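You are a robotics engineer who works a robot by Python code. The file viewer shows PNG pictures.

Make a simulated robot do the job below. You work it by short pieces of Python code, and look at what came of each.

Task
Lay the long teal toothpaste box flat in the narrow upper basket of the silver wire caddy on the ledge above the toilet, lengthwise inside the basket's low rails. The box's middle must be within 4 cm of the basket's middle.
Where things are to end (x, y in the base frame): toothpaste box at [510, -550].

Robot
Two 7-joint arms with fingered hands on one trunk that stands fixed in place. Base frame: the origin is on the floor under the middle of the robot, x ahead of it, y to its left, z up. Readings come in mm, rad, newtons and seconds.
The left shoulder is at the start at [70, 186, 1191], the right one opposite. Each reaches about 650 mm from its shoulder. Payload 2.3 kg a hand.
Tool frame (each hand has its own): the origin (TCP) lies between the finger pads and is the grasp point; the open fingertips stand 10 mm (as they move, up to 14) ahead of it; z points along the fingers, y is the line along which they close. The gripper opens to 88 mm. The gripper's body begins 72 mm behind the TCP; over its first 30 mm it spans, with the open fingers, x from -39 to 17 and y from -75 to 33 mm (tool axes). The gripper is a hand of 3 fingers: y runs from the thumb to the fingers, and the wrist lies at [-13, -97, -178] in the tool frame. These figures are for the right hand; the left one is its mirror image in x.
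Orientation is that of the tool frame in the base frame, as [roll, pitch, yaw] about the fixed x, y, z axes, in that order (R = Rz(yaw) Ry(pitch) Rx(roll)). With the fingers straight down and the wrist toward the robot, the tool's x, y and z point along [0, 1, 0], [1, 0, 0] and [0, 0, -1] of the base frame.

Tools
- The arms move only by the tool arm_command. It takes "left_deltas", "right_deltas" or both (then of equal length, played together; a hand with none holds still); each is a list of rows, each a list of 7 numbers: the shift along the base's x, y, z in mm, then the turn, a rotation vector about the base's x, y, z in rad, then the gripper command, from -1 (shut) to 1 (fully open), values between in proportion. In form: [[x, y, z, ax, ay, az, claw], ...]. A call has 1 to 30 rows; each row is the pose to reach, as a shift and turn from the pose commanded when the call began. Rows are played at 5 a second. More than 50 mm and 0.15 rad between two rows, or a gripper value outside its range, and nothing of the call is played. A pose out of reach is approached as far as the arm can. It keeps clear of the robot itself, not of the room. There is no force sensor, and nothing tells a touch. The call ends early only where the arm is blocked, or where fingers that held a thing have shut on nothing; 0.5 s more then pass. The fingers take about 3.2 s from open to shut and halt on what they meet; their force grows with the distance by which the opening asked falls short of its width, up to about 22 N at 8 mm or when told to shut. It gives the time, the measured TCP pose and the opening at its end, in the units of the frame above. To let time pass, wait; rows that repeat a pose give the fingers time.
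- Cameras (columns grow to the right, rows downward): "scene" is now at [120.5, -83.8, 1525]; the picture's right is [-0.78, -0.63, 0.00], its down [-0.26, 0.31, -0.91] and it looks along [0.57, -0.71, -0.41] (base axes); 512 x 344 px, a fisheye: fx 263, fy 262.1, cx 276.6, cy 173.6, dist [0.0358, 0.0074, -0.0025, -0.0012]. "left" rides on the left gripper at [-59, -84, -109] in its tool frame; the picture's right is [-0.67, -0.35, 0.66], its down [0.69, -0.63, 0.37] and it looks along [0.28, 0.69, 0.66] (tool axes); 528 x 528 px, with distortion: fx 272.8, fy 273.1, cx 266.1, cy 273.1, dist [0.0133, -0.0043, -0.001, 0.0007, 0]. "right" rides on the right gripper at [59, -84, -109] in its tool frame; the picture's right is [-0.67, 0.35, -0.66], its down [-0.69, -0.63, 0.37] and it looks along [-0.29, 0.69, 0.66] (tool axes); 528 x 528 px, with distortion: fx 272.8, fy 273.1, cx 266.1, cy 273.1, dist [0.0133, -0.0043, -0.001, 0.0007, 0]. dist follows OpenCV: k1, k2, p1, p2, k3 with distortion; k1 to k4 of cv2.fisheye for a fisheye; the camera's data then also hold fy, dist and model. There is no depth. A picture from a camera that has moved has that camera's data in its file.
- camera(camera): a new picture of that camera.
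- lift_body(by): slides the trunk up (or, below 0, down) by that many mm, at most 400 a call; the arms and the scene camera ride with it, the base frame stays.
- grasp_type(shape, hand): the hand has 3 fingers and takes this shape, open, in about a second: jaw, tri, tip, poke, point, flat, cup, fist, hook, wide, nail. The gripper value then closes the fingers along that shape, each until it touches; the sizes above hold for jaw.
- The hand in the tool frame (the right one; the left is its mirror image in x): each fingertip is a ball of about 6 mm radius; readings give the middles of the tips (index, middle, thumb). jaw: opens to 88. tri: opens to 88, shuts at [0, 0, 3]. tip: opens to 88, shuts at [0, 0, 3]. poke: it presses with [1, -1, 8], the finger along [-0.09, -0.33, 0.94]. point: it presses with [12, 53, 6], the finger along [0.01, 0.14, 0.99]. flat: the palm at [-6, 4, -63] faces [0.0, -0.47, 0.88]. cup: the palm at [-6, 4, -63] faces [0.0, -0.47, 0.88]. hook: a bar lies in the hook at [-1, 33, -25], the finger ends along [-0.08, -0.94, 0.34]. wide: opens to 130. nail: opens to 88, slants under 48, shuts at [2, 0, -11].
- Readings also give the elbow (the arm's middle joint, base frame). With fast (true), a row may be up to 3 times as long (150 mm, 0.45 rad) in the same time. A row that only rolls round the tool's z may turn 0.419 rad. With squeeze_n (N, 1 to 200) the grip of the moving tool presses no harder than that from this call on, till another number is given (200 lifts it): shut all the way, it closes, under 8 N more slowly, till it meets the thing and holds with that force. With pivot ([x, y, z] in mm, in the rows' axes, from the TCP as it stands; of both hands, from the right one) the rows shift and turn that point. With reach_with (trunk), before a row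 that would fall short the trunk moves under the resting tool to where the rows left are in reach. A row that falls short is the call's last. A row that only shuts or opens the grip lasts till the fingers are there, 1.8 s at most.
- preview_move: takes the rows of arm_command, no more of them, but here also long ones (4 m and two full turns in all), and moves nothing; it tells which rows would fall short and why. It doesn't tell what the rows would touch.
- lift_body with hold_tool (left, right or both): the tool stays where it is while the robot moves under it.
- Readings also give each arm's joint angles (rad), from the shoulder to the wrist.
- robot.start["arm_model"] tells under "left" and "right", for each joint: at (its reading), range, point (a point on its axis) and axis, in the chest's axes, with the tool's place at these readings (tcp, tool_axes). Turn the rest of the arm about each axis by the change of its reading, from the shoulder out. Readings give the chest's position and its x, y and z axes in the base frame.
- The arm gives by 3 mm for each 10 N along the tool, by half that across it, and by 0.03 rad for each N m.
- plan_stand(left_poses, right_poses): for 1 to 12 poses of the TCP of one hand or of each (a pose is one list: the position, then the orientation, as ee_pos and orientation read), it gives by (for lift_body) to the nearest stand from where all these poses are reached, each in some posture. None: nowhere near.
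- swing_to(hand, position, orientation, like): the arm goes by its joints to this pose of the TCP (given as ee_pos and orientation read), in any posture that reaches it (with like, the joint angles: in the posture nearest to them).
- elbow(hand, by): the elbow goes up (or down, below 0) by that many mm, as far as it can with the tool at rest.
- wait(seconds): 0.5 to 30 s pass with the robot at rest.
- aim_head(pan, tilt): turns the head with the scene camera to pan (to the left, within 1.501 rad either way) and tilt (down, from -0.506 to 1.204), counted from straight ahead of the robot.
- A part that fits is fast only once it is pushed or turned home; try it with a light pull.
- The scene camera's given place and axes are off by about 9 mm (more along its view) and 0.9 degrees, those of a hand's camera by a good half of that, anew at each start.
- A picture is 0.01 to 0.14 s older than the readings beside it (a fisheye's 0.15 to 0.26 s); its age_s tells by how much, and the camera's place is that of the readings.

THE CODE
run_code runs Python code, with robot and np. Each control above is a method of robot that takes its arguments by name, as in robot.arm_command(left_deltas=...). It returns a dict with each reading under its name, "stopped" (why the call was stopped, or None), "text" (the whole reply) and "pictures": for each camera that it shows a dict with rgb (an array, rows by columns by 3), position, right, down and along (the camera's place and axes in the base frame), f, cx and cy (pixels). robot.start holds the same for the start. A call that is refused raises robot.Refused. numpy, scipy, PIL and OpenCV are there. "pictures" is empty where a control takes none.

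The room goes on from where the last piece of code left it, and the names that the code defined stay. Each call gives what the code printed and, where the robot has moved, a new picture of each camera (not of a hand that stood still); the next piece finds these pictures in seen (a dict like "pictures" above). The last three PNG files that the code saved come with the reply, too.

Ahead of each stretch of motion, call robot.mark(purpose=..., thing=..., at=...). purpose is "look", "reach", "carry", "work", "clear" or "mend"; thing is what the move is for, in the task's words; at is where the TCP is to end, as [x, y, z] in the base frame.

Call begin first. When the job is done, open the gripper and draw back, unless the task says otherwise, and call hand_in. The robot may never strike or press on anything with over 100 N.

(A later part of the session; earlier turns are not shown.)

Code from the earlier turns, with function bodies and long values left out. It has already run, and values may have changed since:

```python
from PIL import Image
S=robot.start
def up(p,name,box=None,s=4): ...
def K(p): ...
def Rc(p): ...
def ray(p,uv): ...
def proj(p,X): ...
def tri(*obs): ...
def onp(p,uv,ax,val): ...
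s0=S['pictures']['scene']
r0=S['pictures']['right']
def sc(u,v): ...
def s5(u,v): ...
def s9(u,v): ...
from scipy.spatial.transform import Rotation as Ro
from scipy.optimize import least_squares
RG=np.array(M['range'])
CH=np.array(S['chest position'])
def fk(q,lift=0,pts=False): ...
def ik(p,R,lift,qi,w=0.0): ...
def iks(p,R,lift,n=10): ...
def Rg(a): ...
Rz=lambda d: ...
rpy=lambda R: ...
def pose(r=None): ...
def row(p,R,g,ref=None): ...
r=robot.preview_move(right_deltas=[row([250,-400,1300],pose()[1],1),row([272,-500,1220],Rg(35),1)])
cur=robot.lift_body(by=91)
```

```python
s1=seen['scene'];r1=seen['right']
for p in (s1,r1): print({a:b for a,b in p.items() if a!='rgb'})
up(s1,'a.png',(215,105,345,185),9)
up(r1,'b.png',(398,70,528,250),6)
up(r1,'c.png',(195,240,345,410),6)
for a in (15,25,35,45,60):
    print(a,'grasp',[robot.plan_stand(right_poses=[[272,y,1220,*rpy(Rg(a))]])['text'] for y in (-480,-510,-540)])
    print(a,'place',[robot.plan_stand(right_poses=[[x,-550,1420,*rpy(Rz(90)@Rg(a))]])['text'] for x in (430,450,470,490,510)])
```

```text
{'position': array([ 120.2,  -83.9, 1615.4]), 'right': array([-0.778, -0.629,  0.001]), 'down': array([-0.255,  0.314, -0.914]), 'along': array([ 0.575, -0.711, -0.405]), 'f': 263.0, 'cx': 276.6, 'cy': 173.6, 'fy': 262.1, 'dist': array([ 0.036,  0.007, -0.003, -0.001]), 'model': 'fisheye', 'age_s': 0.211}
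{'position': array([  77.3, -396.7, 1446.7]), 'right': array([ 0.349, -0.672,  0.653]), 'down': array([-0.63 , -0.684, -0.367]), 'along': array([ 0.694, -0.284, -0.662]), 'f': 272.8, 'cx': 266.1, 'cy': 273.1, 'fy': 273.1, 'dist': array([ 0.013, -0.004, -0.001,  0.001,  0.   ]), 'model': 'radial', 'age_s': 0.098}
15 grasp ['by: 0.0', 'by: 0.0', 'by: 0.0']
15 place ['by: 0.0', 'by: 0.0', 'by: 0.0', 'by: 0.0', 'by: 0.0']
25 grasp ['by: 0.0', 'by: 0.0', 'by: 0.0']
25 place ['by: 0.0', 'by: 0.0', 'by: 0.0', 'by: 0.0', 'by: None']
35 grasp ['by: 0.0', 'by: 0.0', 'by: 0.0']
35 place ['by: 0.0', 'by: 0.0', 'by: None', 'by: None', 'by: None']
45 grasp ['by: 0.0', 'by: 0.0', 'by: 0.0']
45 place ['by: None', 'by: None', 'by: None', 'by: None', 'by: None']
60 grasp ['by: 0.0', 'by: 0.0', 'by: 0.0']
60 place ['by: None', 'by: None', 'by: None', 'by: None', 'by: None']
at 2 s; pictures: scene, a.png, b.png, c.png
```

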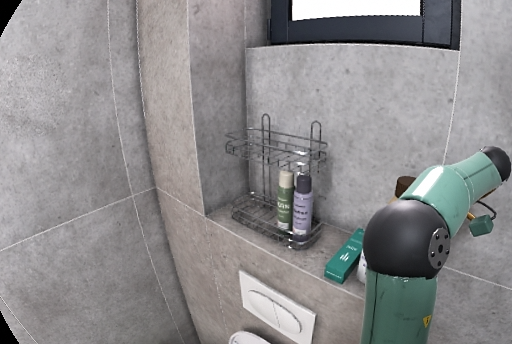

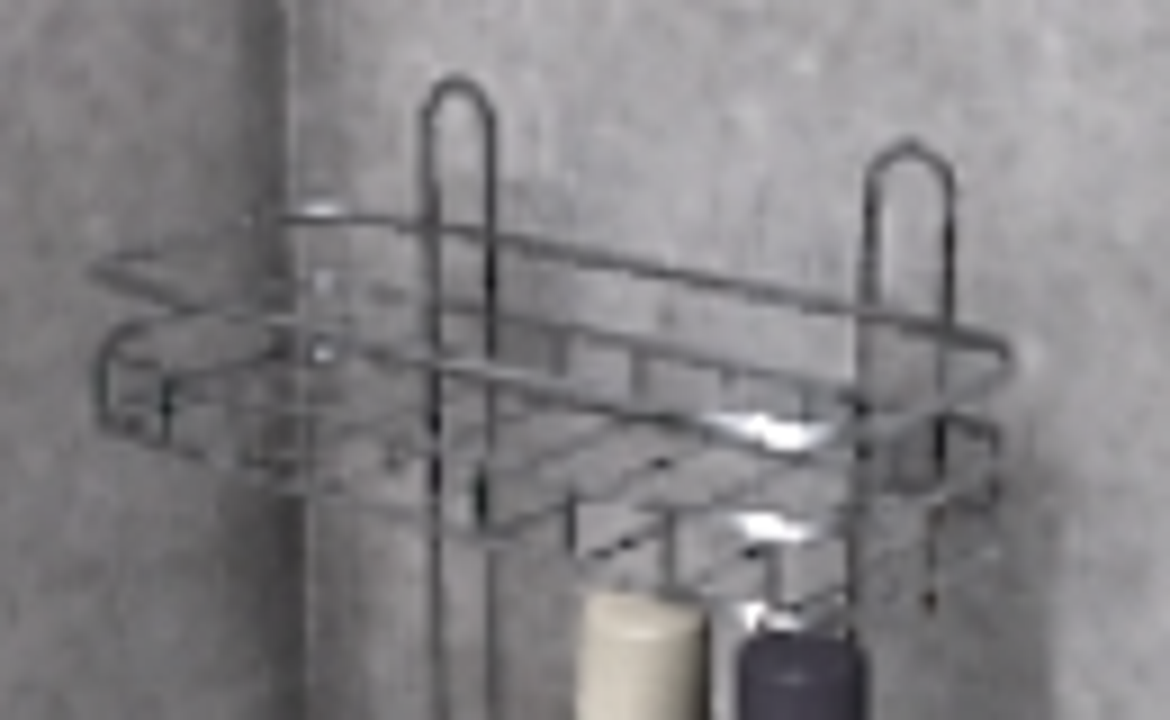

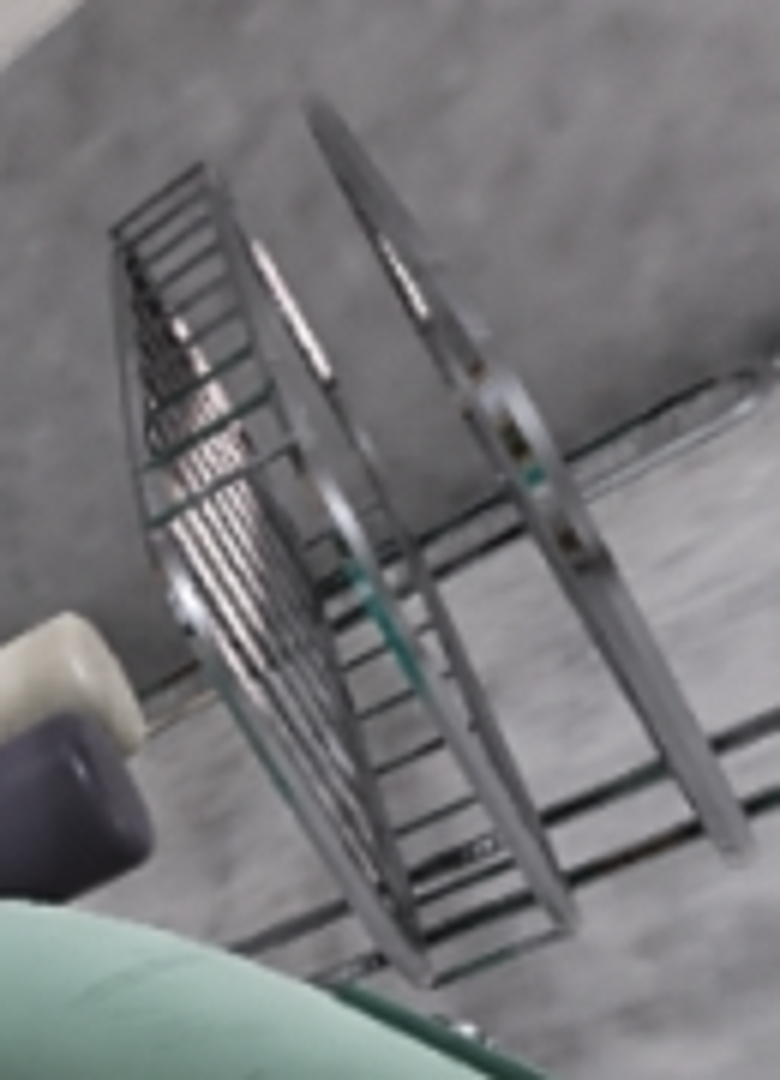

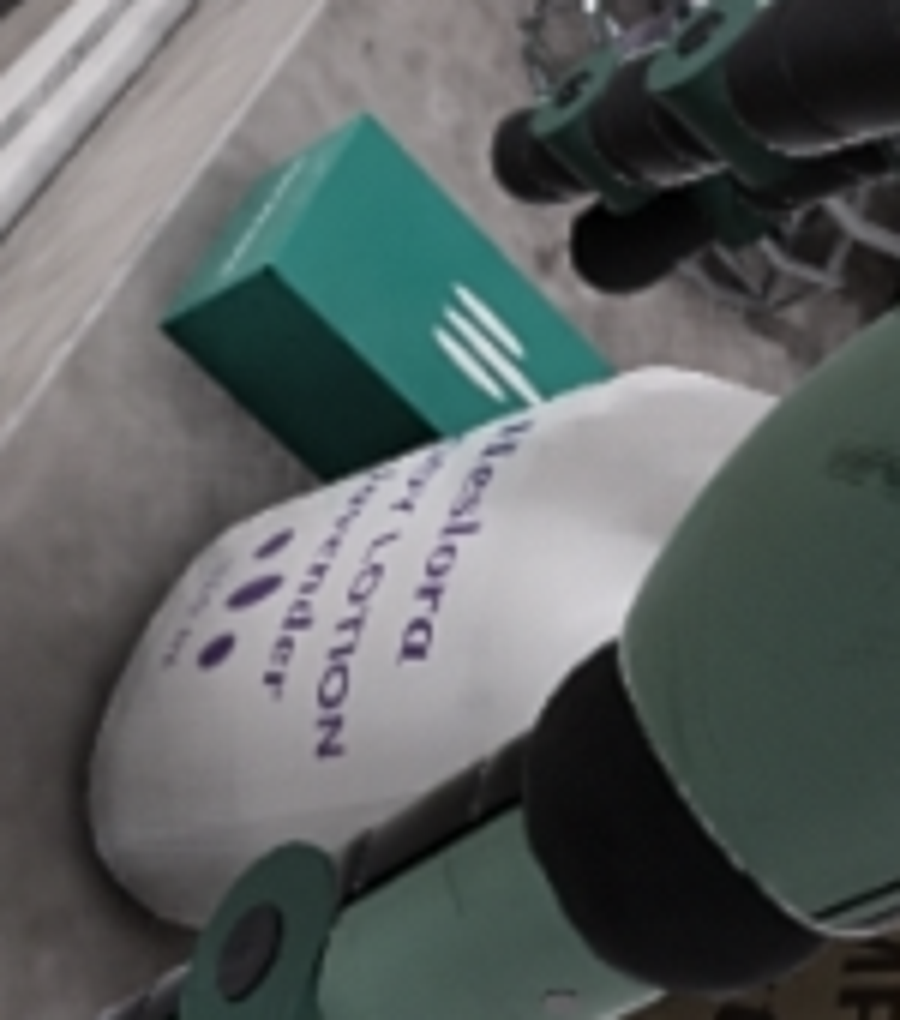

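```python
from PIL import ImageDraw
def patches(lst,name,h=10,s=12,cols=6):
    W=(2*h+1)*s
    out=Image.new('RGB',(cols*(W+4),((len(lst)+cols-1)//cols)*(W+4)))
    for i,(n,p,uv) in enumerate(lst):
        u,v=int(round(uv[0])),int(round(uv[1]))
        a=np.array(Image.fromarray(p['rgb']).crop((u-h,v-h,u+h+1,v+h+1)).resize((W,W),Image.BICUBIC)).astype(float)
        a=(a-a.min())/(a.max()-a.min())*255
        im=Image.fromarray(a.astype('uint8'));d=ImageDraw.Draw(im)
        x,y=(uv[0]-u+h+.5)*s,(uv[1]-v+h+.5)*s
        d.ellipse((x-3,y-3,x+3,y+3),outline='red');d.text((3,3),n,fill='yellow')
        out.paste(im,((i%cols)*(W+4),(i//cols)*(W+4)))
    out.save(name)
def z(o,s): return lambda u,v:(o[0]+u/s-.5,o[1]+v/s-.5)
r1c=z((195,240),6);r1b=z((398,70),6);s1a=z((215,105),9);r0a=z((250,160),6)
PIC=dict(s0=s0,s1=s1,r0=r0,r1=r1)
OB={'ledgeF':dict(s0=(201.5,188),s1=(205,216),r0=(345.5,125.3),r1=(311,154)),
'ledgeN':dict(r0=(165.5,425),r1=(114,424.5)),
'bTP':dict(s0=sc(203,505),s1=(325,265),r0=r0a(410,365),r1=r1c(365,113)),
'bTM':dict(s0=sc(408,570),s1=(343,273),r1=r1c(270,265)),
'bBM':dict(s0=sc(390,712),s1=(341,283.5),r1=r1c(163,325)),
'bBP':dict(s0=sc(192,638),s1=(324,276),r0=r0a(245,462),r1=r1c(252,180)),
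'bFar':dict(s0=sc(545,160),s1=(358,228)),
'tile':dict(s0=(128,172),s1=(133,196),r0=(342,62),r1=(317,89)),
'tile2':dict(s0=(151,165),s1=(156,187),r0=(362,94),r1=(335,117)),
'plate':dict(s0=(236.5,245),s1=(239,270),r0=(277.5,185),r1=(249,209)),
'loop1':dict(s0=s9(500,87),s1=s1a(457,82)),
'loop2':dict(s0=s9(975,105),s1=s1a(908,147)),
}
patches([(k+' '+c,PIC[c],uv) for k,o in OB.items() for c,uv in o.items()][:20],'a.png',cols=5)
patches([(k+' '+c,PIC[c],uv) for k,o in OB.items() for c,uv in o.items()][20:],'b.png',cols=5)
```

```text
at 2 s; pictures: a.png, b.png
```

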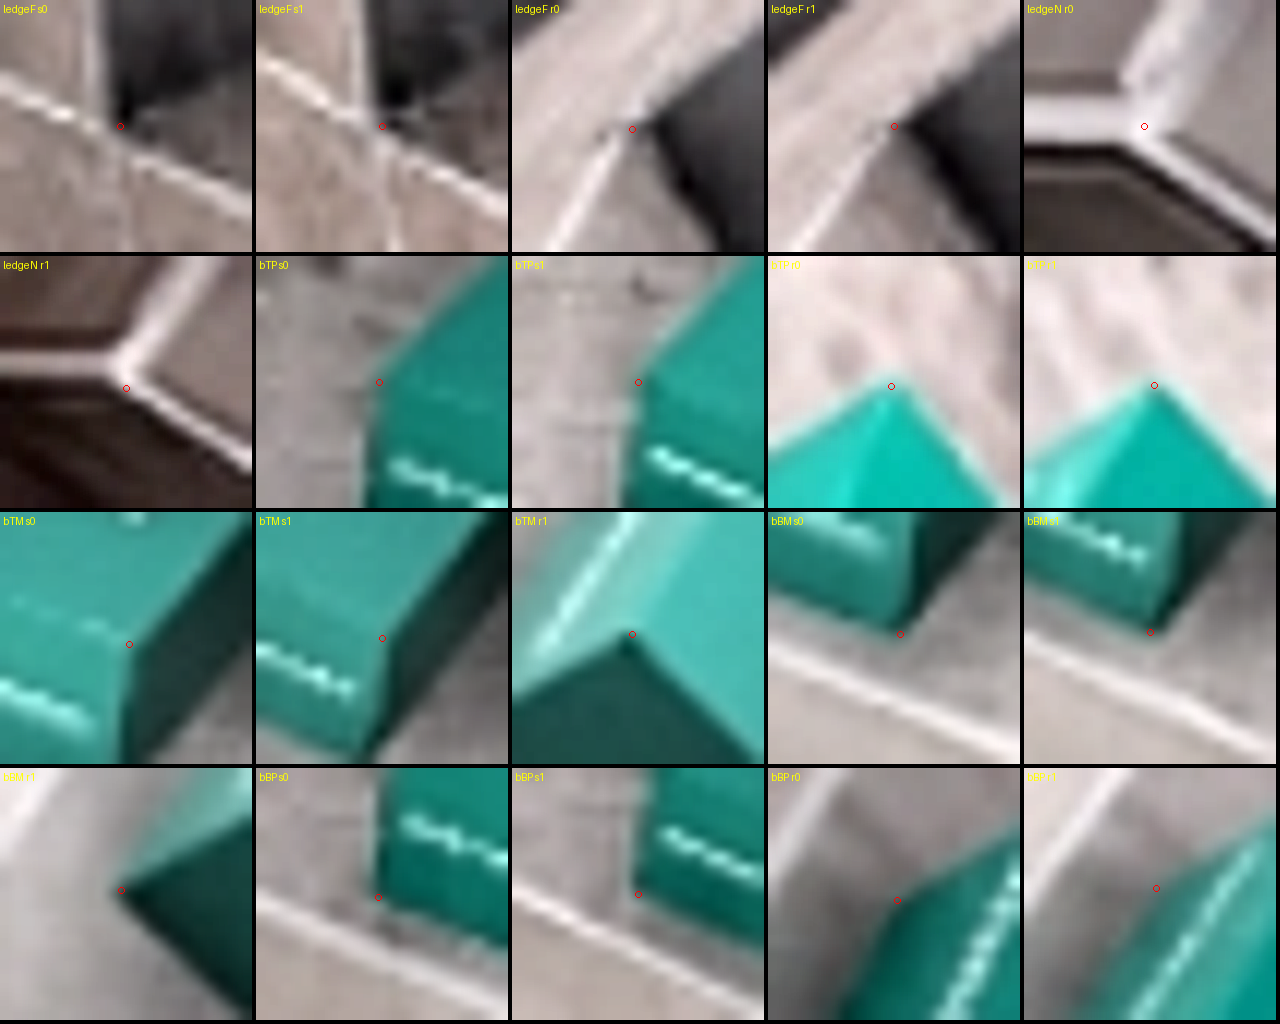

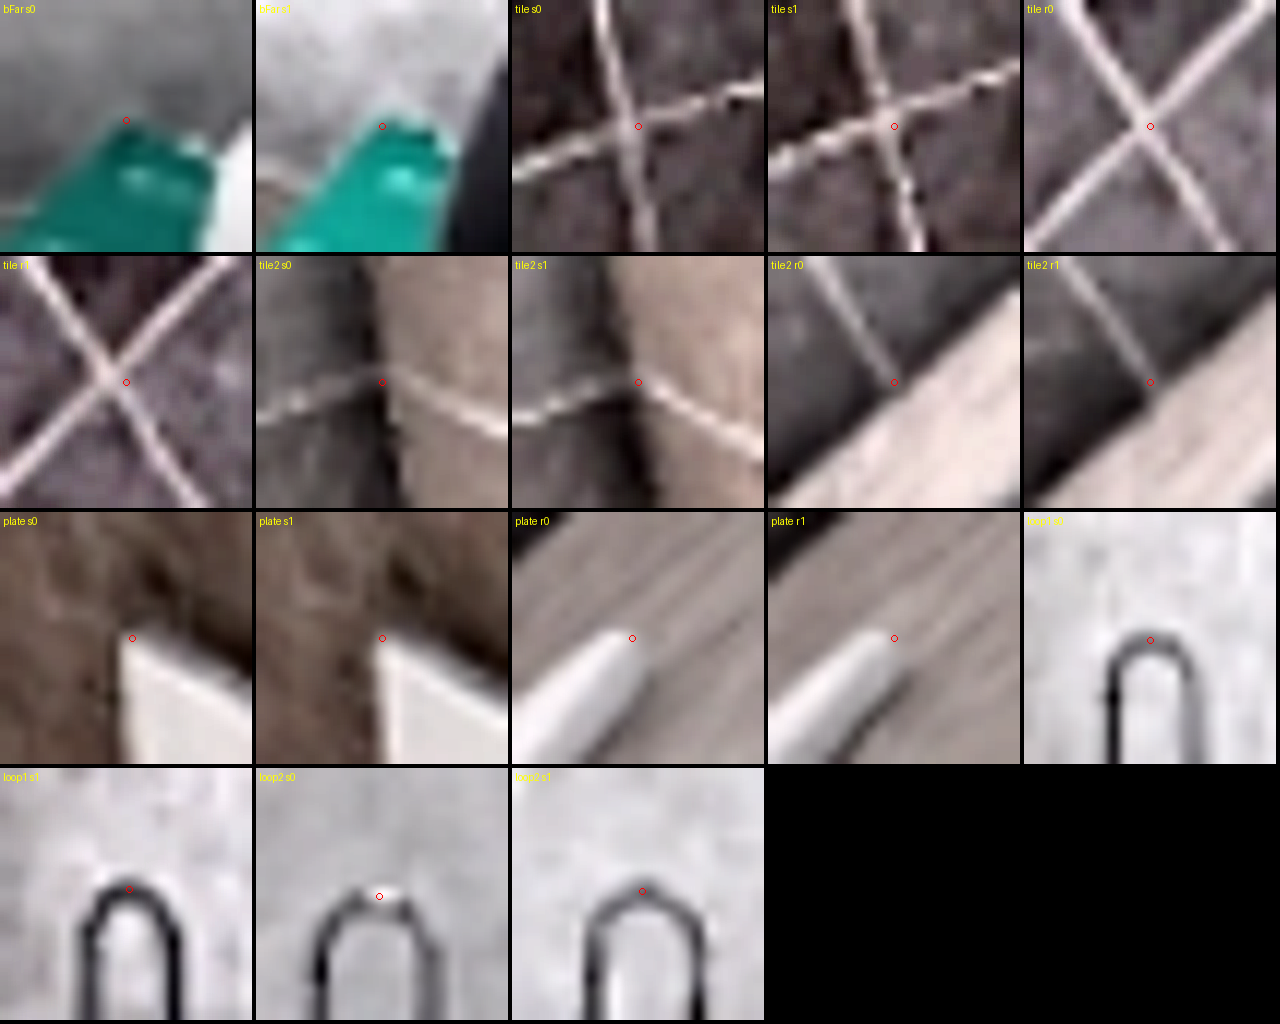

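```python
OB['ledgeF'].update(s0=(200.7,188.5),s1=(204.2,216.6),r0=(346,125),r1=(311,154))
OB['ledgeN'].update(r0=(165.2,424.6),r1=(113.6,422.9))
OB['tile'].update(s0=(127.1,171.8),s1=(131.9,195.6),r0=(341.5,61.7),r1=(315.6,88.3))
OB['tile2'].update(s0=(151,164.3),s1=(156,186.6),r0=(362.3,94.7),r1=(335,118.2))
OB['plate'].update(s0=(235.8,245.2),s1=(238.6,270.4),r0=(276.5,184.5),r1=(247.7,208.5))
OB['bTM']['s1']=(343.2,273.6)
def corr(p,c):
    q=dict(p);R=Rc(p);U,_,V=np.linalg.svd(R);R=U@V
    q['position']=p['position']+R@c[:3];R2=R@Ro.from_rotvec(c[3:6]).as_matrix()
    q['right'],q['down'],q['along']=R2.T;return q
def rrect(cx,cy,L,W,r,zz,yaw=0,n=12):
    P=[]
    for k,(sx,sy) in enumerate([(1,1),(-1,1),(-1,-1),(1,-1)]):
        for t in np.linspace(0,np.pi/2,n)+k*np.pi/2: P.append([sx*(L/2-r)+r*np.cos(t),sy*(W/2-r)+r*np.sin(t),0])
    P=np.array(P+[P[0]]);Q=[]
    for i,(a,b) in enumerate(zip(P[:-1],P[1:])):
        m=10 if i%n==n-1 else 1
        Q+= [a+(b-a)*t for t in np.arange(m)/m]
    Q=np.array(Q+[Q[0]])
    return Q@Rz(yaw).T+[cx,cy,zz]
def dpoly(U,uv):
    a=U[:-1];d=U[1:]-a;t=np.clip(((uv-a)*d).sum(1)/((d*d).sum(1)+1e-12),0,1)
    return np.linalg.norm(a+d*t[:,None]-uv,axis=1).min()
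RAIL={('s0',2):[s9(*q) for q in [(122,268),(300,237),(600,251),(850,275),(1066,300),(300,294),(600,328),(830,345)]],
('s0',1):[s9(*q) for q in [(127,350),(300,374),(830,445),(1062,395),(960,378)]],
('s0',0):[s9(*q) for q in [(130,428),(710,532),(830,545),(1058,485),(450,487)]],
('s1',2):[s1a(*q) for q in [(92,272),(180,305),(320,215),(600,255),(800,303),(1008,355),(930,405),(790,445),(600,407),(450,368),(170,250)]],
('s1',1):[s1a(*q) for q in [(105,355),(790,530),(995,440),(750,375),(600,342)]],
('s1',0):[s1a(*q) for q in [(105,425),(485,535),(790,622),(990,505)]],
('r1',2):[r1b(*q) for q in [(312,103),(738,852),(650,690),(570,510),(410,310),(620,680)]],
('r1',1):[r1b(*q) for q in [(208,168),(255,330),(345,515),(450,725),(570,922),(470,705),(350,430)]],
('r1',0):[r1b(*q) for q in [(116,238),(135,420),(183,597),(300,805),(428,980),(385,805),(335,650)]],
('r0',0):[z((428,0),6)(*q) for q in [(347,362),(480,412),(585,462),(420,540),(560,765)]],
}
TIPS=[([5,48.8,1.9],r1c(535,155)),([-9.2,49.8,2.6],r1c(613,248)),([0.4,-50.1,0.8],(214,428))]
p1,R1=pose(cur)
def solve():
    names=list(OB)
    X0=np.array([tri(*[(PIC[c],uv) for c,uv in OB[n].items()])[0] for n in names])
    x0=np.r_[np.zeros(12),[510,-550,245,100,15,1397,1420,1442,0],X0.ravel()]
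    def f(x):
        P={k:corr(p,x[:6] if k[0]=='s' else x[6:12]) for k,p in PIC.items()}
        b=x[12:21];X=dict(zip(names,x[21:].reshape(-1,3)))
        res=[x[:3]/[5,5,8],x[3:6]/.01,x[6:9]/[3,3,4],x[9:12]/.006,(b[:2]-[510,-550])/4]
        for n in names:
            for c,uv in OB[n].items(): res.append((proj(P[c],X[n])[0]-uv)/.6)
        for (c,l),pts in RAIL.items():
            U=proj(P[c],rrect(*b[:5],b[5+l],b[8]))
            res.append([dpoly(U,np.array(uv))/.8 for uv in pts])
        for t,uv in TIPS: res.append((proj(P['r1'],p1+R1@t)[0]-uv)/3)
        zs=np.array([X[n][2] for n in ('ledgeF','ledgeN','bBM','bBP')]);res.append((zs-zs.mean())/1)
        zs=np.array([X[n][2] for n in ('bTP','bTM','bFar')]);res.append((zs-zs.mean())/.5)
        res+=[(X['bTP']-X['bBP'])[:2]/.5,(X['bTM']-X['bBM'])[:2]/.5,[(X['loop1'][2]-X['loop2'][2])/.5,(X['tile'][2]-X['tile2'][2])]]
        return np.concatenate(res)
    r=least_squares(f,x0,loss='soft_l1',x_scale='jac',max_nfev=60)
    x=r.x;print('cost',r.cost,len(r.fun));print(x[:6],x[6:12]);print('basket',x[12:21])
    X=dict(zip(names,x[21:].reshape(-1,3)))
    for n in names: print(n,X[n].round(1))
    return x[:6],x[6:12],x[12:21],X
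cS,cR,BK,X=solve()
def overlay(p,polys,name,box=None,s=4):
    box=box or (0,0,p['rgb'].shape[1],p['rgb'].shape[0])
    im=Image.fromarray(p['rgb']).crop(box);im=im.resize((im.width*s,im.height*s),Image.BICUBIC);d=ImageDraw.Draw(im)
    for P,col in polys:
        U=(proj(p,P)-box[:2]+.5)*s
        if len(U)==1: d.ellipse((U[0,0]-3,U[0,1]-3,U[0,0]+3,U[0,1]+3),outline=col)
        else: d.line([tuple(u) for u in U],fill=col)
    im.save(name)
rails=lambda:[(rrect(*BK[:5],BK[5+l],BK[8]),'red') for l in range(3)]
overlay(corr(s1,cS),rails(),'a.png',(215,105,345,185),9)
overlay(corr(r1,cR),rails()+[(p1+R1@t,'yellow') for t,_ in TIPS],'b.png',(190,70,528,460),3)
```

```text
cost 34.64906652593833 172
[-0.149 -1.98   0.056  0.018 -0.003 -0.   ] [-1.7   -0.229  3.692 -0.001  0.007 -0.01 ]
basket [ 514.985 -553.102  261.622  104.925   28.04  1406.665 1429.071 1451.642    1.19 ]
ledgeF [ 702.1 -456.1 1203.5]
ledgeN [ 110.2 -454.5 1203.7]
bTP [ 299.9 -466.  1237.6]
bTM [ 257.3 -466.7 1237.6]
bBM [ 257.3 -466.7 1204.5]
bBP [ 299.7 -465.8 1203.6]
bFar [ 300.8 -638.5 1237.6]
tile [1025.  -352.6 1203. ]
tile2 [1021.6 -452.4 1203. ]
plate [ 553.3 -443.6 1085.1]
loop1 [ 575.  -595.9 1499.6]
loop2 [ 424.  -599.2 1499.7]
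at 2 s; pictures: a.png, b.png
```

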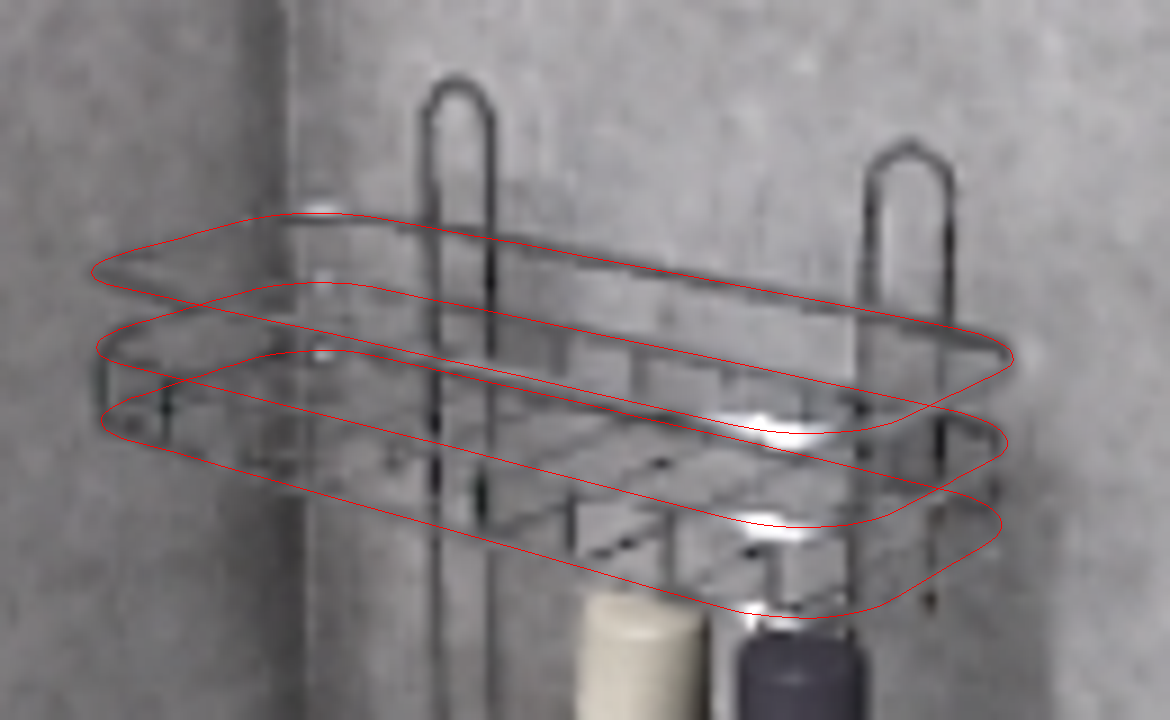

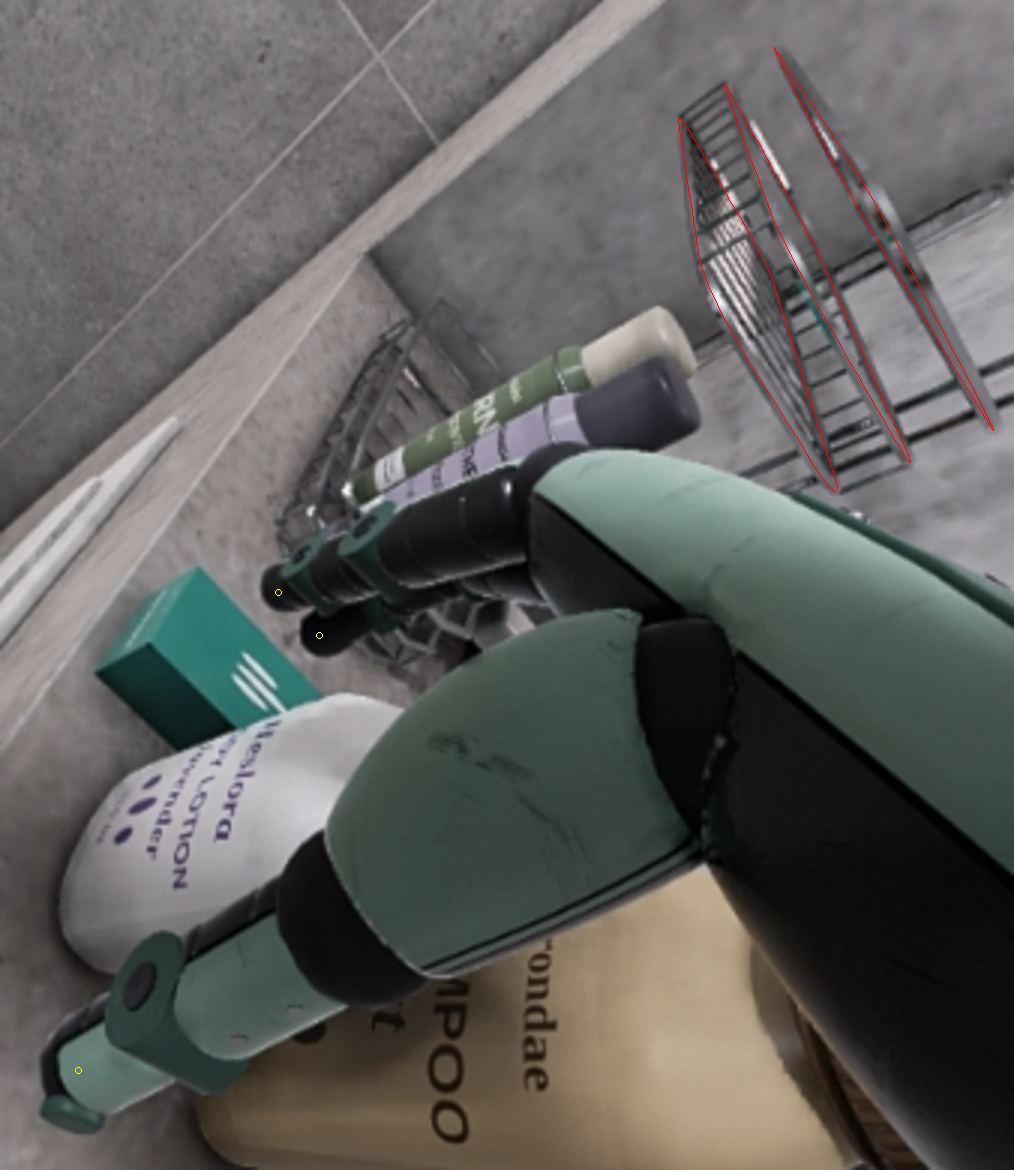

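```python
LIFT=cur['chest position'][2]-CH[2]
qc=np.array(cur['right_joint angles'])
p,R,P=fk(qc,LIFT,True);print(p,P)
d=P[5]-P[1];print(np.linalg.norm(d));d/=np.linalg.norm(d)
for L in (50,55,60,65,70,75,80,100):
    r=robot.preview_move(right_deltas=[[*(d*L),0,0,0,1]])
    print(L,r['text'].split('\n')[0])
for q4 in (0.1,0.2,0.3,0.4,.5,.6,.7,.8):
    q=qc.copy();q[3]=q4;P=fk(q,LIFT,True)[2];print(q4,np.linalg.norm(P[5]-P[1]))
```

```text
[ 156.678 -453.986 1336.178] [[  70.501 -132.4   1280.648]
 [  70.501 -186.201 1280.651]
 [  92.985 -205.283 1342.532]
 [ 134.996 -270.394 1484.633]
 [ 117.172 -335.368 1508.264]
 [  59.746 -466.838 1513.916]
 [  92.828 -466.812 1469.95 ]]
365.08316168812877
50 every row is in reach
55 every row is in reach
60 every row is in reach
65 every row is in reach
70 right hand would fall short: row 1 (row 1: joint 1, 6 at its end (1 is at the shoulder); short by 4.0 mm and 0.0 rad; another posture of the arm reaches the last pose; with reach_with the robot looks for a place from which the rows are in reach)
75 right hand would fall short: row 1 (row 1: joint 1, 6 at its end (1 is at the shoulder); short by 9.0 mm and 0.0 rad; another posture of the arm reaches the last pose; with reach_with the robot looks for a place from which the rows are in reach)
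80 right hand would fall short: row 1 (row 1: joint 1, 6 at its end (1 is at the shoulder); short by 14.0 mm and 0.0 rad; no clear posture reaches the last pose from here; it does with the tool turned by [-0.192, -0.192, 0.0] rad about the base axes; with reach_with the robot looks for a place from which the rows are in reach)
100 right hand would fall short: row 1 (row 1: joint 1, 6 at its end (1 is at the shoulder); short by 34.0 mm and 0.0 rad; no clear posture reaches the last pose from here; it does with the tool turned by [-0.367, -0.367, 0.0] rad about the base axes; with reach_with the robot looks for a place from which the rows are in reach)
0.1 441.64140895556204
0.2 442.29515502546957
0.3 441.84511454001375
0.4 440.29241859130445
0.5 437.6409678034936
0.6 433.8974230728697
0.7 429.07118980129843
0.8 423.1743957156051
at 2 s; pictures: scene
```

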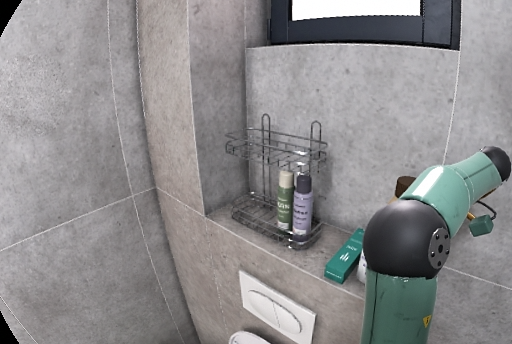

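```python
SH=fk(qc,LIFT,True)[2][1];W0=fk(qc,LIFT,True)[2][5]
for dd in ([.6,-.62,.5],[.8,-.5,.2]):
  dd=np.array(dd)/np.linalg.norm(dd)
  for L in (425,430,434,438,442,450,470):
    r=robot.preview_move(right_deltas=[[*(SH+dd*380-W0),0,0,0,1],[*(SH+dd*L-W0),0,0,0,1]])
    print(L,r['text'].split('\n')[0][:200])
print(R1.T@(W0-p1))
```

```text
425 every row is in reach
430 every row is in reach
434 every row is in reach
438 every row is in reach
442 right hand would fall short: row 2 (row 2: the arm is stretched; short by 4.0 mm and 0.0 rad; another posture of the arm reaches the last pose; with reach_with the robot looks for a place from which t
450 right hand would fall short: row 2 (row 2: the arm is stretched; short by 11.0 mm and 0.0 rad; no clear posture reaches the last pose from here; it does with the tool turned by [-0.192, -0.192, 0.0] r
470 right hand would fall short: row 2 (row 2: the arm is stretched; short by 31.0 mm and 0.0 rad; no clear posture reaches the last pose from here; it does with the tool turned by [0.0, -0.524, 0.0] rad 
425 every row is in reach
430 every row is in reach
434 every row is in reach
438 every row is in reach
442 every row is in reach
450 right hand would fall short: row 2 (row 2: the arm is stretched; short by 11.0 mm and 0.0 rad; no clear posture reaches the last pose from here; it does with the tool turned by [-0.192, -0.192, 0.0] r
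470 right hand would fall short: row 2 (row 2: the arm is stretched; short by 31.0 mm and 0.0 rad; no clear posture reaches the last pose from here; it does with the tool turned by [0.0, -0.524, 0.0] rad 
[  -9.187 -100.448 -176.684]
at 2 s; pictures: scene
```

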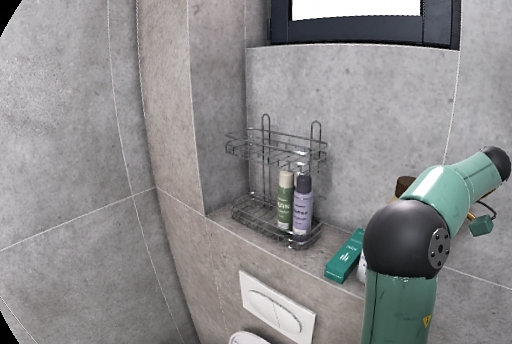

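```python
# tool offset between model and readings
pm,Rm=fk(qc,LIFT);OFF=Rm.T@(p1-pm);print(OFF)
def FK(q):
    p,R,P=fk(q,LIFT,True);U,_,V=np.linalg.svd(R);R=U@V;return p+R@OFF,R,P
def IK(p,R,qi,w=1.0): return ik(np.array(p,float)-R@OFF,R,LIFT,np.array(qi,float),w)
s0c,s1c,r0c,r1cc=corr(s0,cS),corr(s1,cS),corr(r0,cR),corr(r1,cR)
print('bottle base',[onp(r1cc,r1c(*q),2,1207)[:2] for q in [(215,540),(150,620),(100,720),(88,790),(105,870),(190,925)]])
print('bottle +x side',[onp(s0c,sc(*q),1,-525) for q in [(620,200),(600,300),(585,400)]],[onp(s1c,q,1,-525) for q in [(358,275),(361,257)]])
print('nozzle',[onp(s0c,s5(958,590),1,y) for y in (-480,-500)])
a=32
PG=np.array([279,-486,1227.])-Rg(a)[:,2]*70
qg,e=IK(PG,Rg(a),[1.7,-0.1,-1.7,1.5,-2.4,1.25,-1.0]);print(PG,qg,e)
for t in np.linspace(0,1,11):
    p,R,P=FK(qc+(qg-qc)*t)
    print(round(t,1),p.round(),'fing',(p+R@[0,62,5]).round(),'wr',P[5].round(),'el',P[3].round(),R[:,2].round(2))
```

```text
[-3.01   3.225 -0.925]
bottle base [array([ 229.3, -495.9]), array([ 209.5, -492.8]), array([ 190.7, -494.1]), array([ 180.8, -498.2]), array([ 172.8, -507.3]), array([ 174.4, -524.9])]
bottle +x side [array([ 247.5, -525. , 1295.5]), array([ 247.9, -525. , 1273.3]), array([ 247.1, -525. , 1250.5])] [array([ 242.1, -525. , 1191.3]), array([ 245. , -525. , 1244.6])]
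nozzle [array([ 207.9, -480. , 1367.5]), array([ 212.3, -500. , 1359.5])]
[ 279.    -426.637 1264.094] [ 1.291 -0.371 -2.269  1.684 -2.311  1.507 -1.076] 0.01383858256869229
0.0 [ 160. -457. 1337.] fing [ 222. -457. 1332.] wr [  60. -467. 1514.] el [ 135. -270. 1485.] [ 0.  0. -1.]
0.1 [ 161. -461. 1335.] fing [ 220. -453. 1318.] wr [  95. -450. 1527.] el [ 167. -256. 1477.] [-0.16 -0.2  -0.97]
0.2 [ 165. -465. 1336.] fing [ 217. -450. 1306.] wr [ 133. -432. 1534.] el [ 197. -241. 1465.] [-0.29 -0.4  -0.87]
0.3 [ 172. -468. 1337.] fing [ 213. -447. 1295.] wr [ 173. -413. 1533.] el [ 225. -226. 1446.] [-0.36 -0.57 -0.74]
0.4 [ 183. -468. 1339.] fing [ 208. -444. 1287.] wr [ 213. -393. 1525.] el [ 249. -211. 1423.] [-0.37 -0.71 -0.6 ]
0.5 [ 198. -467. 1338.] fing [ 204. -442. 1281.] wr [ 251. -374. 1510.] el [ 269. -196. 1396.] [-0.32 -0.81 -0.48]
0.6 [ 215. -464. 1333.] fing [ 201. -440. 1277.] wr [ 287. -353. 1488.] el [ 284. -180. 1365.] [-0.24 -0.88 -0.4 ]
0.7 [ 234. -458. 1323.] fing [ 201. -438. 1274.] wr [ 319. -333. 1460.] el [ 293. -165. 1333.] [-0.14 -0.92 -0.37]
0.8 [ 252. -449. 1309.] fing [ 204. -436. 1272.] wr [ 345. -312. 1427.] el [ 297. -150. 1299.] [-0.05 -0.92 -0.39]
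0.9 [ 267. -439. 1289.] fing [ 209. -434. 1268.] wr [ 365. -292. 1390.] el [ 294. -135. 1266.] [-0.   -0.89 -0.45]
1.0 [ 279. -427. 1264.] fing [ 217. -431. 1261.] wr [ 379. -272. 1350.] el [ 286. -120. 1234.] [-0.   -0.85 -0.53]
at 2 s; pictures: none, as the robot has not moved
```

```python
def fam(p,R,q3s=(-2.4,-2.1,-1.8,-1.5,-1.2,-.9),qi=None):
    for q3 in q3s:
        def f(q):
            pp,RR,_=FK(q);return np.r_[pp-p,200*Ro.from_matrix(RR@R.T).as_rotvec(),100*(q[2]-q3)]
        q=least_squares(f,qi if qi is not None else [1.7,0,q3,1.3,-2.4,1.25,-1.3]).x
        ok=((q>RG[:,0])&(q<RG[:,1])).all()
        print('   ',ok,q.round(2),FK(q)[2][3].round(),round(np.linalg.norm(f(q)),1))
Rx=lambda d:Ro.from_euler('x',d,degrees=True).as_matrix()
Ry=lambda d:Ro.from_euler('y',d,degrees=True).as_matrix()
for n,p,R in [('pre',PG,Rg(32)),('grasp',[279,-486,1227],Rg(32)),('up',[300,-440,1330],Rg(32)),('up2',[380,-430,1450],Rz(45)@Rg(25)),('over',[465,-550,1490],Rz(90)@Rg(15)),('place',[470,-550,1435],Rz(90)@Rg(32))]:
    print(n);fam(np.array(p,float),R)
```

```text
pre
    True [ 1.21 -0.3  -2.4   1.68 -2.21  1.6  -1.15] [ 285. -134. 1218.] 0.0
    False [ 1.4  -0.45 -2.1   1.68 -2.44  1.41 -0.98] [ 284. -106. 1257.] 0.0
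    False [ 1.62 -0.52 -1.8   1.68 -2.66  1.29 -0.79] [ 280.  -92. 1296.] 0.0
    False [ 1.84 -0.54 -1.5   1.68 -2.89  1.21 -0.59] [ 272.  -89. 1335.] 0.0
    False [ 2.06 -0.49 -1.2   1.68 -3.15  1.19 -0.36] [ 261.  -97. 1373.] 0.0
    False [ 2.27 -0.39 -0.9   1.68 -3.43  1.22 -0.11] [ 247. -117. 1411.] 0.0
grasp
    True [ 1.08 -0.05 -2.4   1.58 -1.95  1.61 -1.12] [ 281. -189. 1188.] 0.0
    True [ 1.28 -0.21 -2.1   1.58 -2.21  1.37 -0.99] [ 292. -157. 1227.] 0.0
    True [ 1.5  -0.3  -1.8   1.58 -2.49  1.19 -0.81] [ 296. -140. 1270.] 0.0
    True [ 1.73 -0.32 -1.5   1.58 -2.8   1.08 -0.58] [ 293. -137. 1314.] 0.0
    False [ 1.95 -0.27 -1.2   1.58 -3.15  1.04 -0.31] [ 284. -146. 1357.] 0.0
    False [ 2.16 -0.15 -0.9   1.58 -3.53  1.09 -0.03] [ 269. -170. 1396.] 0.0
up
    True [ 1.47 -0.18 -2.4   1.37 -2.3   1.67 -1.16] [ 299. -161. 1275.] 0.0
    True [ 1.63 -0.3  -2.1   1.37 -2.54  1.53 -1.  ] [ 294. -137. 1306.] 0.0
    True [ 1.81 -0.37 -1.8   1.37 -2.79  1.44 -0.82] [ 284. -124. 1339.] 0.0
    False [ 2.   -0.38 -1.5   1.37 -3.03  1.39 -0.63] [ 271. -122. 1372.] 0.0
    False [ 2.19 -0.35 -1.2   1.37 -3.29  1.4  -0.44] [ 256. -129. 1403.] 0.0
    False [ 2.36 -0.25 -0.9   1.37 -3.56  1.45 -0.24] [ 239. -147. 1432.] 0.0
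up2
    True [ 1.8  -0.34 -2.4   1.46 -1.93  1.26 -1.75] [ 282. -126. 1347.] 0.0
    False [ 1.96 -0.46 -2.1   1.46 -2.2   1.07 -1.64] [ 264. -103. 1373.] 0.0
    False [ 2.15 -0.53 -1.8   1.46 -2.48  0.93 -1.48] [ 243.  -91. 1399.] 0.0
    False [ 2.34 -0.54 -1.5   1.46 -2.8   0.85 -1.28] [ 221.  -89. 1425.] 0.0
    False [ 2.54 -0.5  -1.2   1.46 -3.16  0.82 -1.03] [ 197.  -95. 1449.] 0.0
    False [ 2.72 -0.41 -0.9   1.46 -3.54  0.86 -0.77] [ 173. -112. 1472.] 0.0
over
    True [ 2.05  0.44 -2.4   0.8  -0.69  1.15 -2.31] [ 241. -297. 1387.] 0.0
    True [ 2.16  0.35 -2.1   0.8  -0.97  1.04 -2.42] [ 237. -283. 1406.] 0.0
    True [ 2.3   0.3  -1.8   0.8  -1.27  0.91 -2.5 ] [ 225. -275. 1426.] 0.0
    False [ 2.44  0.29 -1.5   0.81 -4.73 -0.76  0.61] [ 209. -273. 1442.] 0.0
    False [ 2.58  0.32 -1.2   0.81 -5.1  -0.61  0.66] [ 189. -278. 1455.] 0.0
    True [ 2.71  0.39 -0.9   0.8  -2.45  0.49 -2.31] [ 169. -289. 1461.] 0.0
place
    True [ 2.06  0.47 -2.4   0.64 -0.89  1.22 -2.33] [ 237. -303. 1389.] 0.0
    True [ 2.15  0.4  -2.1   0.64 -1.21  1.12 -2.39] [ 234. -293. 1402.] 0.0
    True [ 2.26  0.36 -1.8   0.64 -1.53  1.01 -2.41] [ 226. -288. 1416.] 0.0
    True [ 2.37  0.35 -1.5   0.64 -1.88  0.89 -2.4 ] [ 215. -286. 1428.] 0.0
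    False [ 2.49  0.37 -1.2   0.64  0.88 -0.79 -5.46] [ 202. -290. 1438.] 0.0
    True [ 2.59  0.43 -0.9   0.64 -2.7   0.72 -2.19] [ 189. -297. 1444.] 0.0
at 2 s; pictures: none, as the robot has not moved
```

```python
PG=np.array([282,-443,1266.])
qg,e=IK(PG,Rg(32),[1.35,-0.25,-2.2,1.6,-2.3,1.45,-1.05]);print(qg,e)
def ease(n): 
    t=np.arange(1,n+1)/n; return 0.65*t+0.35*(0.5-0.5*np.cos(np.pi*t))
path=[];q=qc
for t in ease(29):
    qi=qc+(qg-qc)*t
    p,R,P=FK(qi)
    p=p+np.array([5,42,0])*np.sin(np.pi*t**.8)
    path.append((p,R,1-0.5*t))
path[-1]=(PG,Rg(32),0.5)
def check(path,q,verbose=True):
    pp,Rp=pose()
    for p,R,g in path:
        q,e=IK(p,R,q)
        pts=np.array([[x,y,zz] for x in(-24,20) for y in (-57,62) for zz in (9,-72)]+[[x,y,zz] for x in(-39,17) for y in (-75,33) for zz in (-102,-72)])@R.T+p
        if verbose: print(p.round(),q.round(2),round(e,1),'step',round(np.linalg.norm(p-pp)),round(Ro.from_matrix(R@Rp.T).magnitude(),3),'ymin',pts[:,1].min().round(),'zmin',pts[:,2].min().round())
        pp,Rp=p,R
    rows=[row(*a) for a in path]
    print(robot.preview_move(right_deltas=rows)['text']);return rows
rows=check(path,qc)
```

```text
[ 1.335 -0.325 -2.217  1.631 -2.313  1.474 -1.057] 0.000617944192718946
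[ 161. -452. 1336.] [ 2.76  0.24 -1.97  1.45 -2.12  1.83  1.2 ] 0.0 step 5 0.072 ymin -490.0 zmin 1324.0
[ 162. -448. 1336.] [ 2.73  0.19 -1.97  1.49 -2.15  1.8   1.14] 0.0 step 4 0.08 ymin -485.0 zmin 1319.0
[ 163. -445. 1335.] [ 2.7   0.15 -1.96  1.52 -2.17  1.78  1.08] 0.0 step 3 0.086 ymin -481.0 zmin 1314.0
[ 164. -442. 1335.] [ 2.67  0.11 -1.95  1.55 -2.19  1.76  1.02] 0.0 step 3 0.093 ymin -476.0 zmin 1310.0
[ 166. -440. 1335.] [ 2.63  0.06 -1.94  1.57 -2.22  1.73  0.96] 0.0 step 3 0.099 ymin -476.0 zmin 1305.0
[ 167. -437. 1335.] [ 2.6   0.02 -1.93  1.59 -2.25  1.7   0.9 ] 0.0 step 3 0.106 ymin -476.0 zmin 1300.0
[ 169. -436. 1335.] [ 2.57 -0.02 -1.92  1.61 -2.28  1.68  0.84] 0.0 step 3 0.112 ymin -476.0 zmin 1296.0
[ 172. -434. 1335.] [ 2.53 -0.06 -1.9   1.62 -2.31  1.65  0.77] 0.0 step 3 0.117 ymin -477.0 zmin 1292.0
[ 175. -433. 1336.] [ 2.5  -0.11 -1.89  1.64 -2.34  1.62  0.71] 0.0 step 3 0.122 ymin -477.0 zmin 1288.0
[ 179. -433. 1336.] [ 2.47 -0.14 -1.87  1.64 -2.37  1.59  0.64] 0.0 step 4 0.127 ymin -478.0 zmin 1285.0
[ 183. -432. 1337.] [ 2.43 -0.18 -1.85  1.65 -2.41  1.57  0.58] 0.0 step 4 0.131 ymin -478.0 zmin 1282.0
[ 188. -432. 1337.] [ 2.4  -0.22 -1.82  1.65 -2.44  1.54  0.51] 0.0 step 5 0.134 ymin -478.0 zmin 1281.0
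[ 193. -433. 1337.] [ 2.36 -0.25 -1.8   1.65 -2.48  1.51  0.44] 0.0 step 6 0.137 ymin -477.0 zmin 1280.0
[ 200. -434. 1337.] [ 2.33 -0.28 -1.77  1.65 -2.51  1.49  0.37] 0.0 step 6 0.139 ymin -477.0 zmin 1279.0
[ 206. -434. 1336.] [ 2.3  -0.3  -1.74  1.65 -2.55  1.46  0.31] 0.0 step 7 0.14 ymin -476.0 zmin 1275.0
[ 213. -436. 1334.] [ 2.27 -0.32 -1.71  1.65 -2.59  1.44  0.24] 0.0 step 7 0.141 ymin -475.0 zmin 1271.0
[ 220. -437. 1332.] [ 2.24 -0.34 -1.68  1.64 -2.63  1.41  0.17] 0.0 step 8 0.14 ymin -473.0 zmin 1268.0
[ 227. -438. 1329.] [ 2.21 -0.36 -1.65  1.64 -2.66  1.39  0.1 ] 0.0 step 8 0.139 ymin -471.0 zmin 1264.0
[ 234. -439. 1325.] [ 2.12 -0.37 -1.7   1.64 -2.64  1.39 -0.02] 0.0 step 8 0.137 ymin -471.0 zmin 1261.0
[ 241. -440. 1321.] [ 1.99 -0.37 -1.8   1.63 -2.57  1.41 -0.17] 0.0 step 8 0.134 ymin -472.0 zmin 1258.0
[ 248. -441. 1316.] [ 1.9  -0.37 -1.86  1.63 -2.54  1.42 -0.29] 0.0 step 8 0.131 ymin -472.0 zmin 1256.0
[ 254. -442. 1310.] [ 1.81 -0.37 -1.91  1.63 -2.51  1.43 -0.41] 0.0 step 8 0.127 ymin -472.0 zmin 1253.0
[ 260. -442. 1304.] [ 1.74 -0.37 -1.95  1.63 -2.49  1.43 -0.51] 0.0 step 8 0.122 ymin -471.0 zmin 1251.0
[ 265. -443. 1298.] [ 1.67 -0.37 -1.99  1.63 -2.47  1.43 -0.61] 0.0 step 8 0.117 ymin -470.0 zmin 1249.0
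[ 270. -443. 1291.] [ 1.61 -0.37 -2.02  1.63 -2.45  1.43 -0.69] 0.0 step 8 0.111 ymin -469.0 zmin 1247.0
[ 273. -443. 1285.] [ 1.55 -0.37 -2.04  1.63 -2.44  1.42 -0.78] 0.0 step 8 0.105 ymin -467.0 zmin 1245.0
[ 277. -443. 1278.] [ 1.5  -0.37 -2.07  1.63 -2.42  1.42 -0.86] 0.0 step 7 0.098 ymin -465.0 zmin 1244.0
[ 280. -443. 1272.] [ 1.45 -0.37 -2.09  1.63 -2.41  1.41 -0.93] 0.0 step 7 0.091 ymin -463.0 zmin 1242.0
[ 282. -443. 1266.] [ 1.41 -0.37 -2.11  1.63 -2.4   1.41 -0.99] 0.0 step 6 0.084 ymin -461.0 zmin 1241.0
every row is in reach
right fingertips at the last pose, as now bent (base frame): [[232.0, -445.0, 1269.0], [231.0, -439.0, 1256.0], [331.0, -442.0, 1265.0]]
at 2 s; pictures: scene
```

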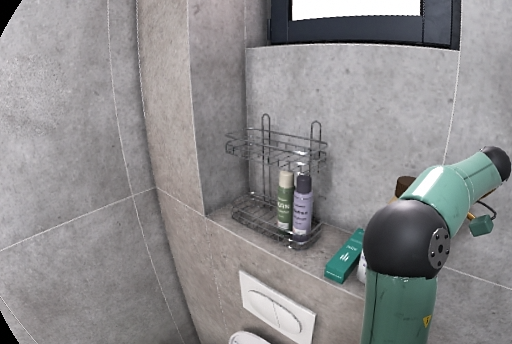

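```python
path=[]
for t in ease(29):
    qi=qc+(qg-qc)*t
    p,R,P=FK(qi)
    p=p+np.array([8,52,0])*np.sin(np.pi*t**.8)
    path.append((p,R,1-0.5*t))
path[-1]=(PG,Rg(32),0.5)
noz=np.array([208,-480,1370])
print([round(min(np.linalg.norm(p+R@t-noz) for t in ([0,-50,1],[-9,50,3],[-39,33,-72],[-24,50,-30]))) for p,R,g in path])
rows=check(path,qc,False)
def unwrap(rows):
    rows=[list(r) for r in rows]
    for i in range(1,len(rows)):
        v=np.array(rows[i][3:6]);n=np.linalg.norm(v)
        if n>2 and v@rows[i-1][3:6]<0: rows[i][3:6]=list(map(float,v/n*(n-2*np.pi)))
    return rows
rows=unwrap(rows);print(np.array(rows)[-3:])
```

```text
[11, 21, 30, 39, 49, 58, 67, 76, 77, 69, 61, 53, 44, 37, 32, 32, 38, 48, 59, 71, 83, 95, 107, 115, 116, 117, 119, 120, 122]
every row is in reach
right fingertips at the last pose, as now bent (base frame): [[232.0, -445.0, 1269.0], [231.0, -439.0, 1256.0], [331.0, -442.0, 1265.0]]
[[117.325  14.985 -58.949  -0.135   1.508   2.587   0.524]
 [119.953  14.42  -65.168  -0.067   1.515   2.672   0.512]
 [122.1    14.    -71.1     0.001   1.518   2.748   0.5  ]]
at 2 s; pictures: scene
```

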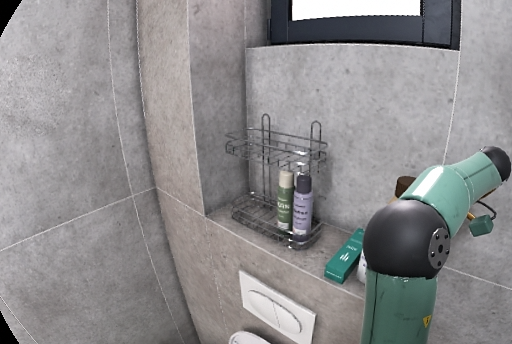

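```python
robot.mark(purpose="reach",thing="toothpaste box",at=[279,-486,1227])
cur=robot.arm_command(right_deltas=rows)
print(cur['text'])
```

```text
time: 8.6
left_ee_pos: [500.3, 185.5, 1336.2]
left_orientation: [-3.14, -0.003, 1.57]
left_gripper_width: 87.3
left_shape: jaw
left_fingertips: [[-5.0, 48.7, 2.5], [8.6, 50.0, 2.4], [-0.5, -50.0, 1.6]]
left_joint angles: [2.707, 0.007, -0.051, 1.079, 0.049, -0.981, -0.058]
left_elbow: [187.2, 188.9, 1480.3]
right_ee_pos: [279.3, -440.0, 1265.4]
right_orientation: [-3.138, -1.012, -1.576]
right_gripper_width: 64.4
right_shape: jaw
right_fingertips: [[4.6, 38.7, 3.3], [-9.0, 39.1, 3.3], [0.4, -39.1, 2.0]]
right_joint angles: [1.339, -0.377, -2.189, 1.712, -2.339, 1.428, -1.061]
right_elbow: [288.5, -121.2, 1245.4]
right joints allow a turn about the tool's z of: [3.142, -0.175]
trunk travel left (down, up): [-840.0, 0.0]
chest position: [6.2, -0.4, 1282.6]
chest axes: [[1.0, 0.0, -0.0052], [0.0, 1.0, 0.0004], [0.0052, -0.0004, 1.0]]
head pan, tilt: [-0.89, 0.414]
at 9 s; pictures: scene, right
```

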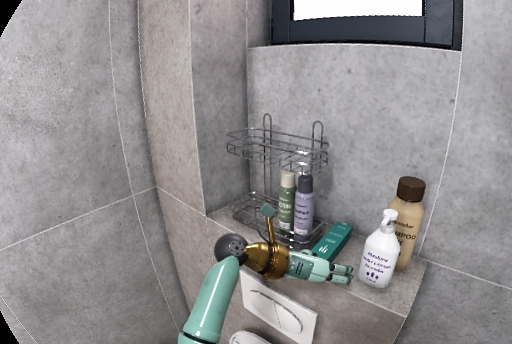

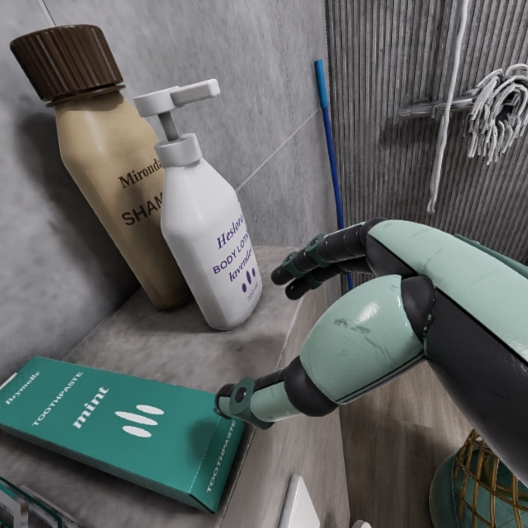

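```python
s2=seen['scene'];r2=seen['right'];PIC.update(s2=s2,r2=r2)
p2,R2=pose()
s2c=corr(s2,cS);r2c=corr(r2,cR)
def boxw(lo,hi,p=np.zeros(3),R=np.eye(3),col='red'):
    C=np.array([[(lo,hi)[i][0],(lo,hi)[j][1],(lo,hi)[k][2]] for i in(0,1) for j in(0,1) for k in(0,1)],float)@R.T+p
    return [(np.linspace(C[a],C[b],6),col) for a in range(8) for b in range(a+1,8) if bin(a^b).count('1')==1]
up(s2,'a.png',(205,195,365,305),8)
overlay(s2c,boxw([-39,-75,-102],[17,33,-72],p2,R2)+[(p2+R2@t,'yellow') for t in cur['right_fingertips']+[[-13,-97,-178],[59,-84,-109]]],'b.png',(205,195,365,305),8)
overlay(r2c,boxw([257.3,-638.5,1204],[300,-466,1237.6])+[(p2+R2@t,'yellow') for t in cur['right_fingertips']],'c.png',(0,200,350,528),3)
print(R2.T@(s2c['position']-p2))
```

```text
[ 109.674  154.842 -490.207]
at 9 s; pictures: a.png, b.png, c.png
```

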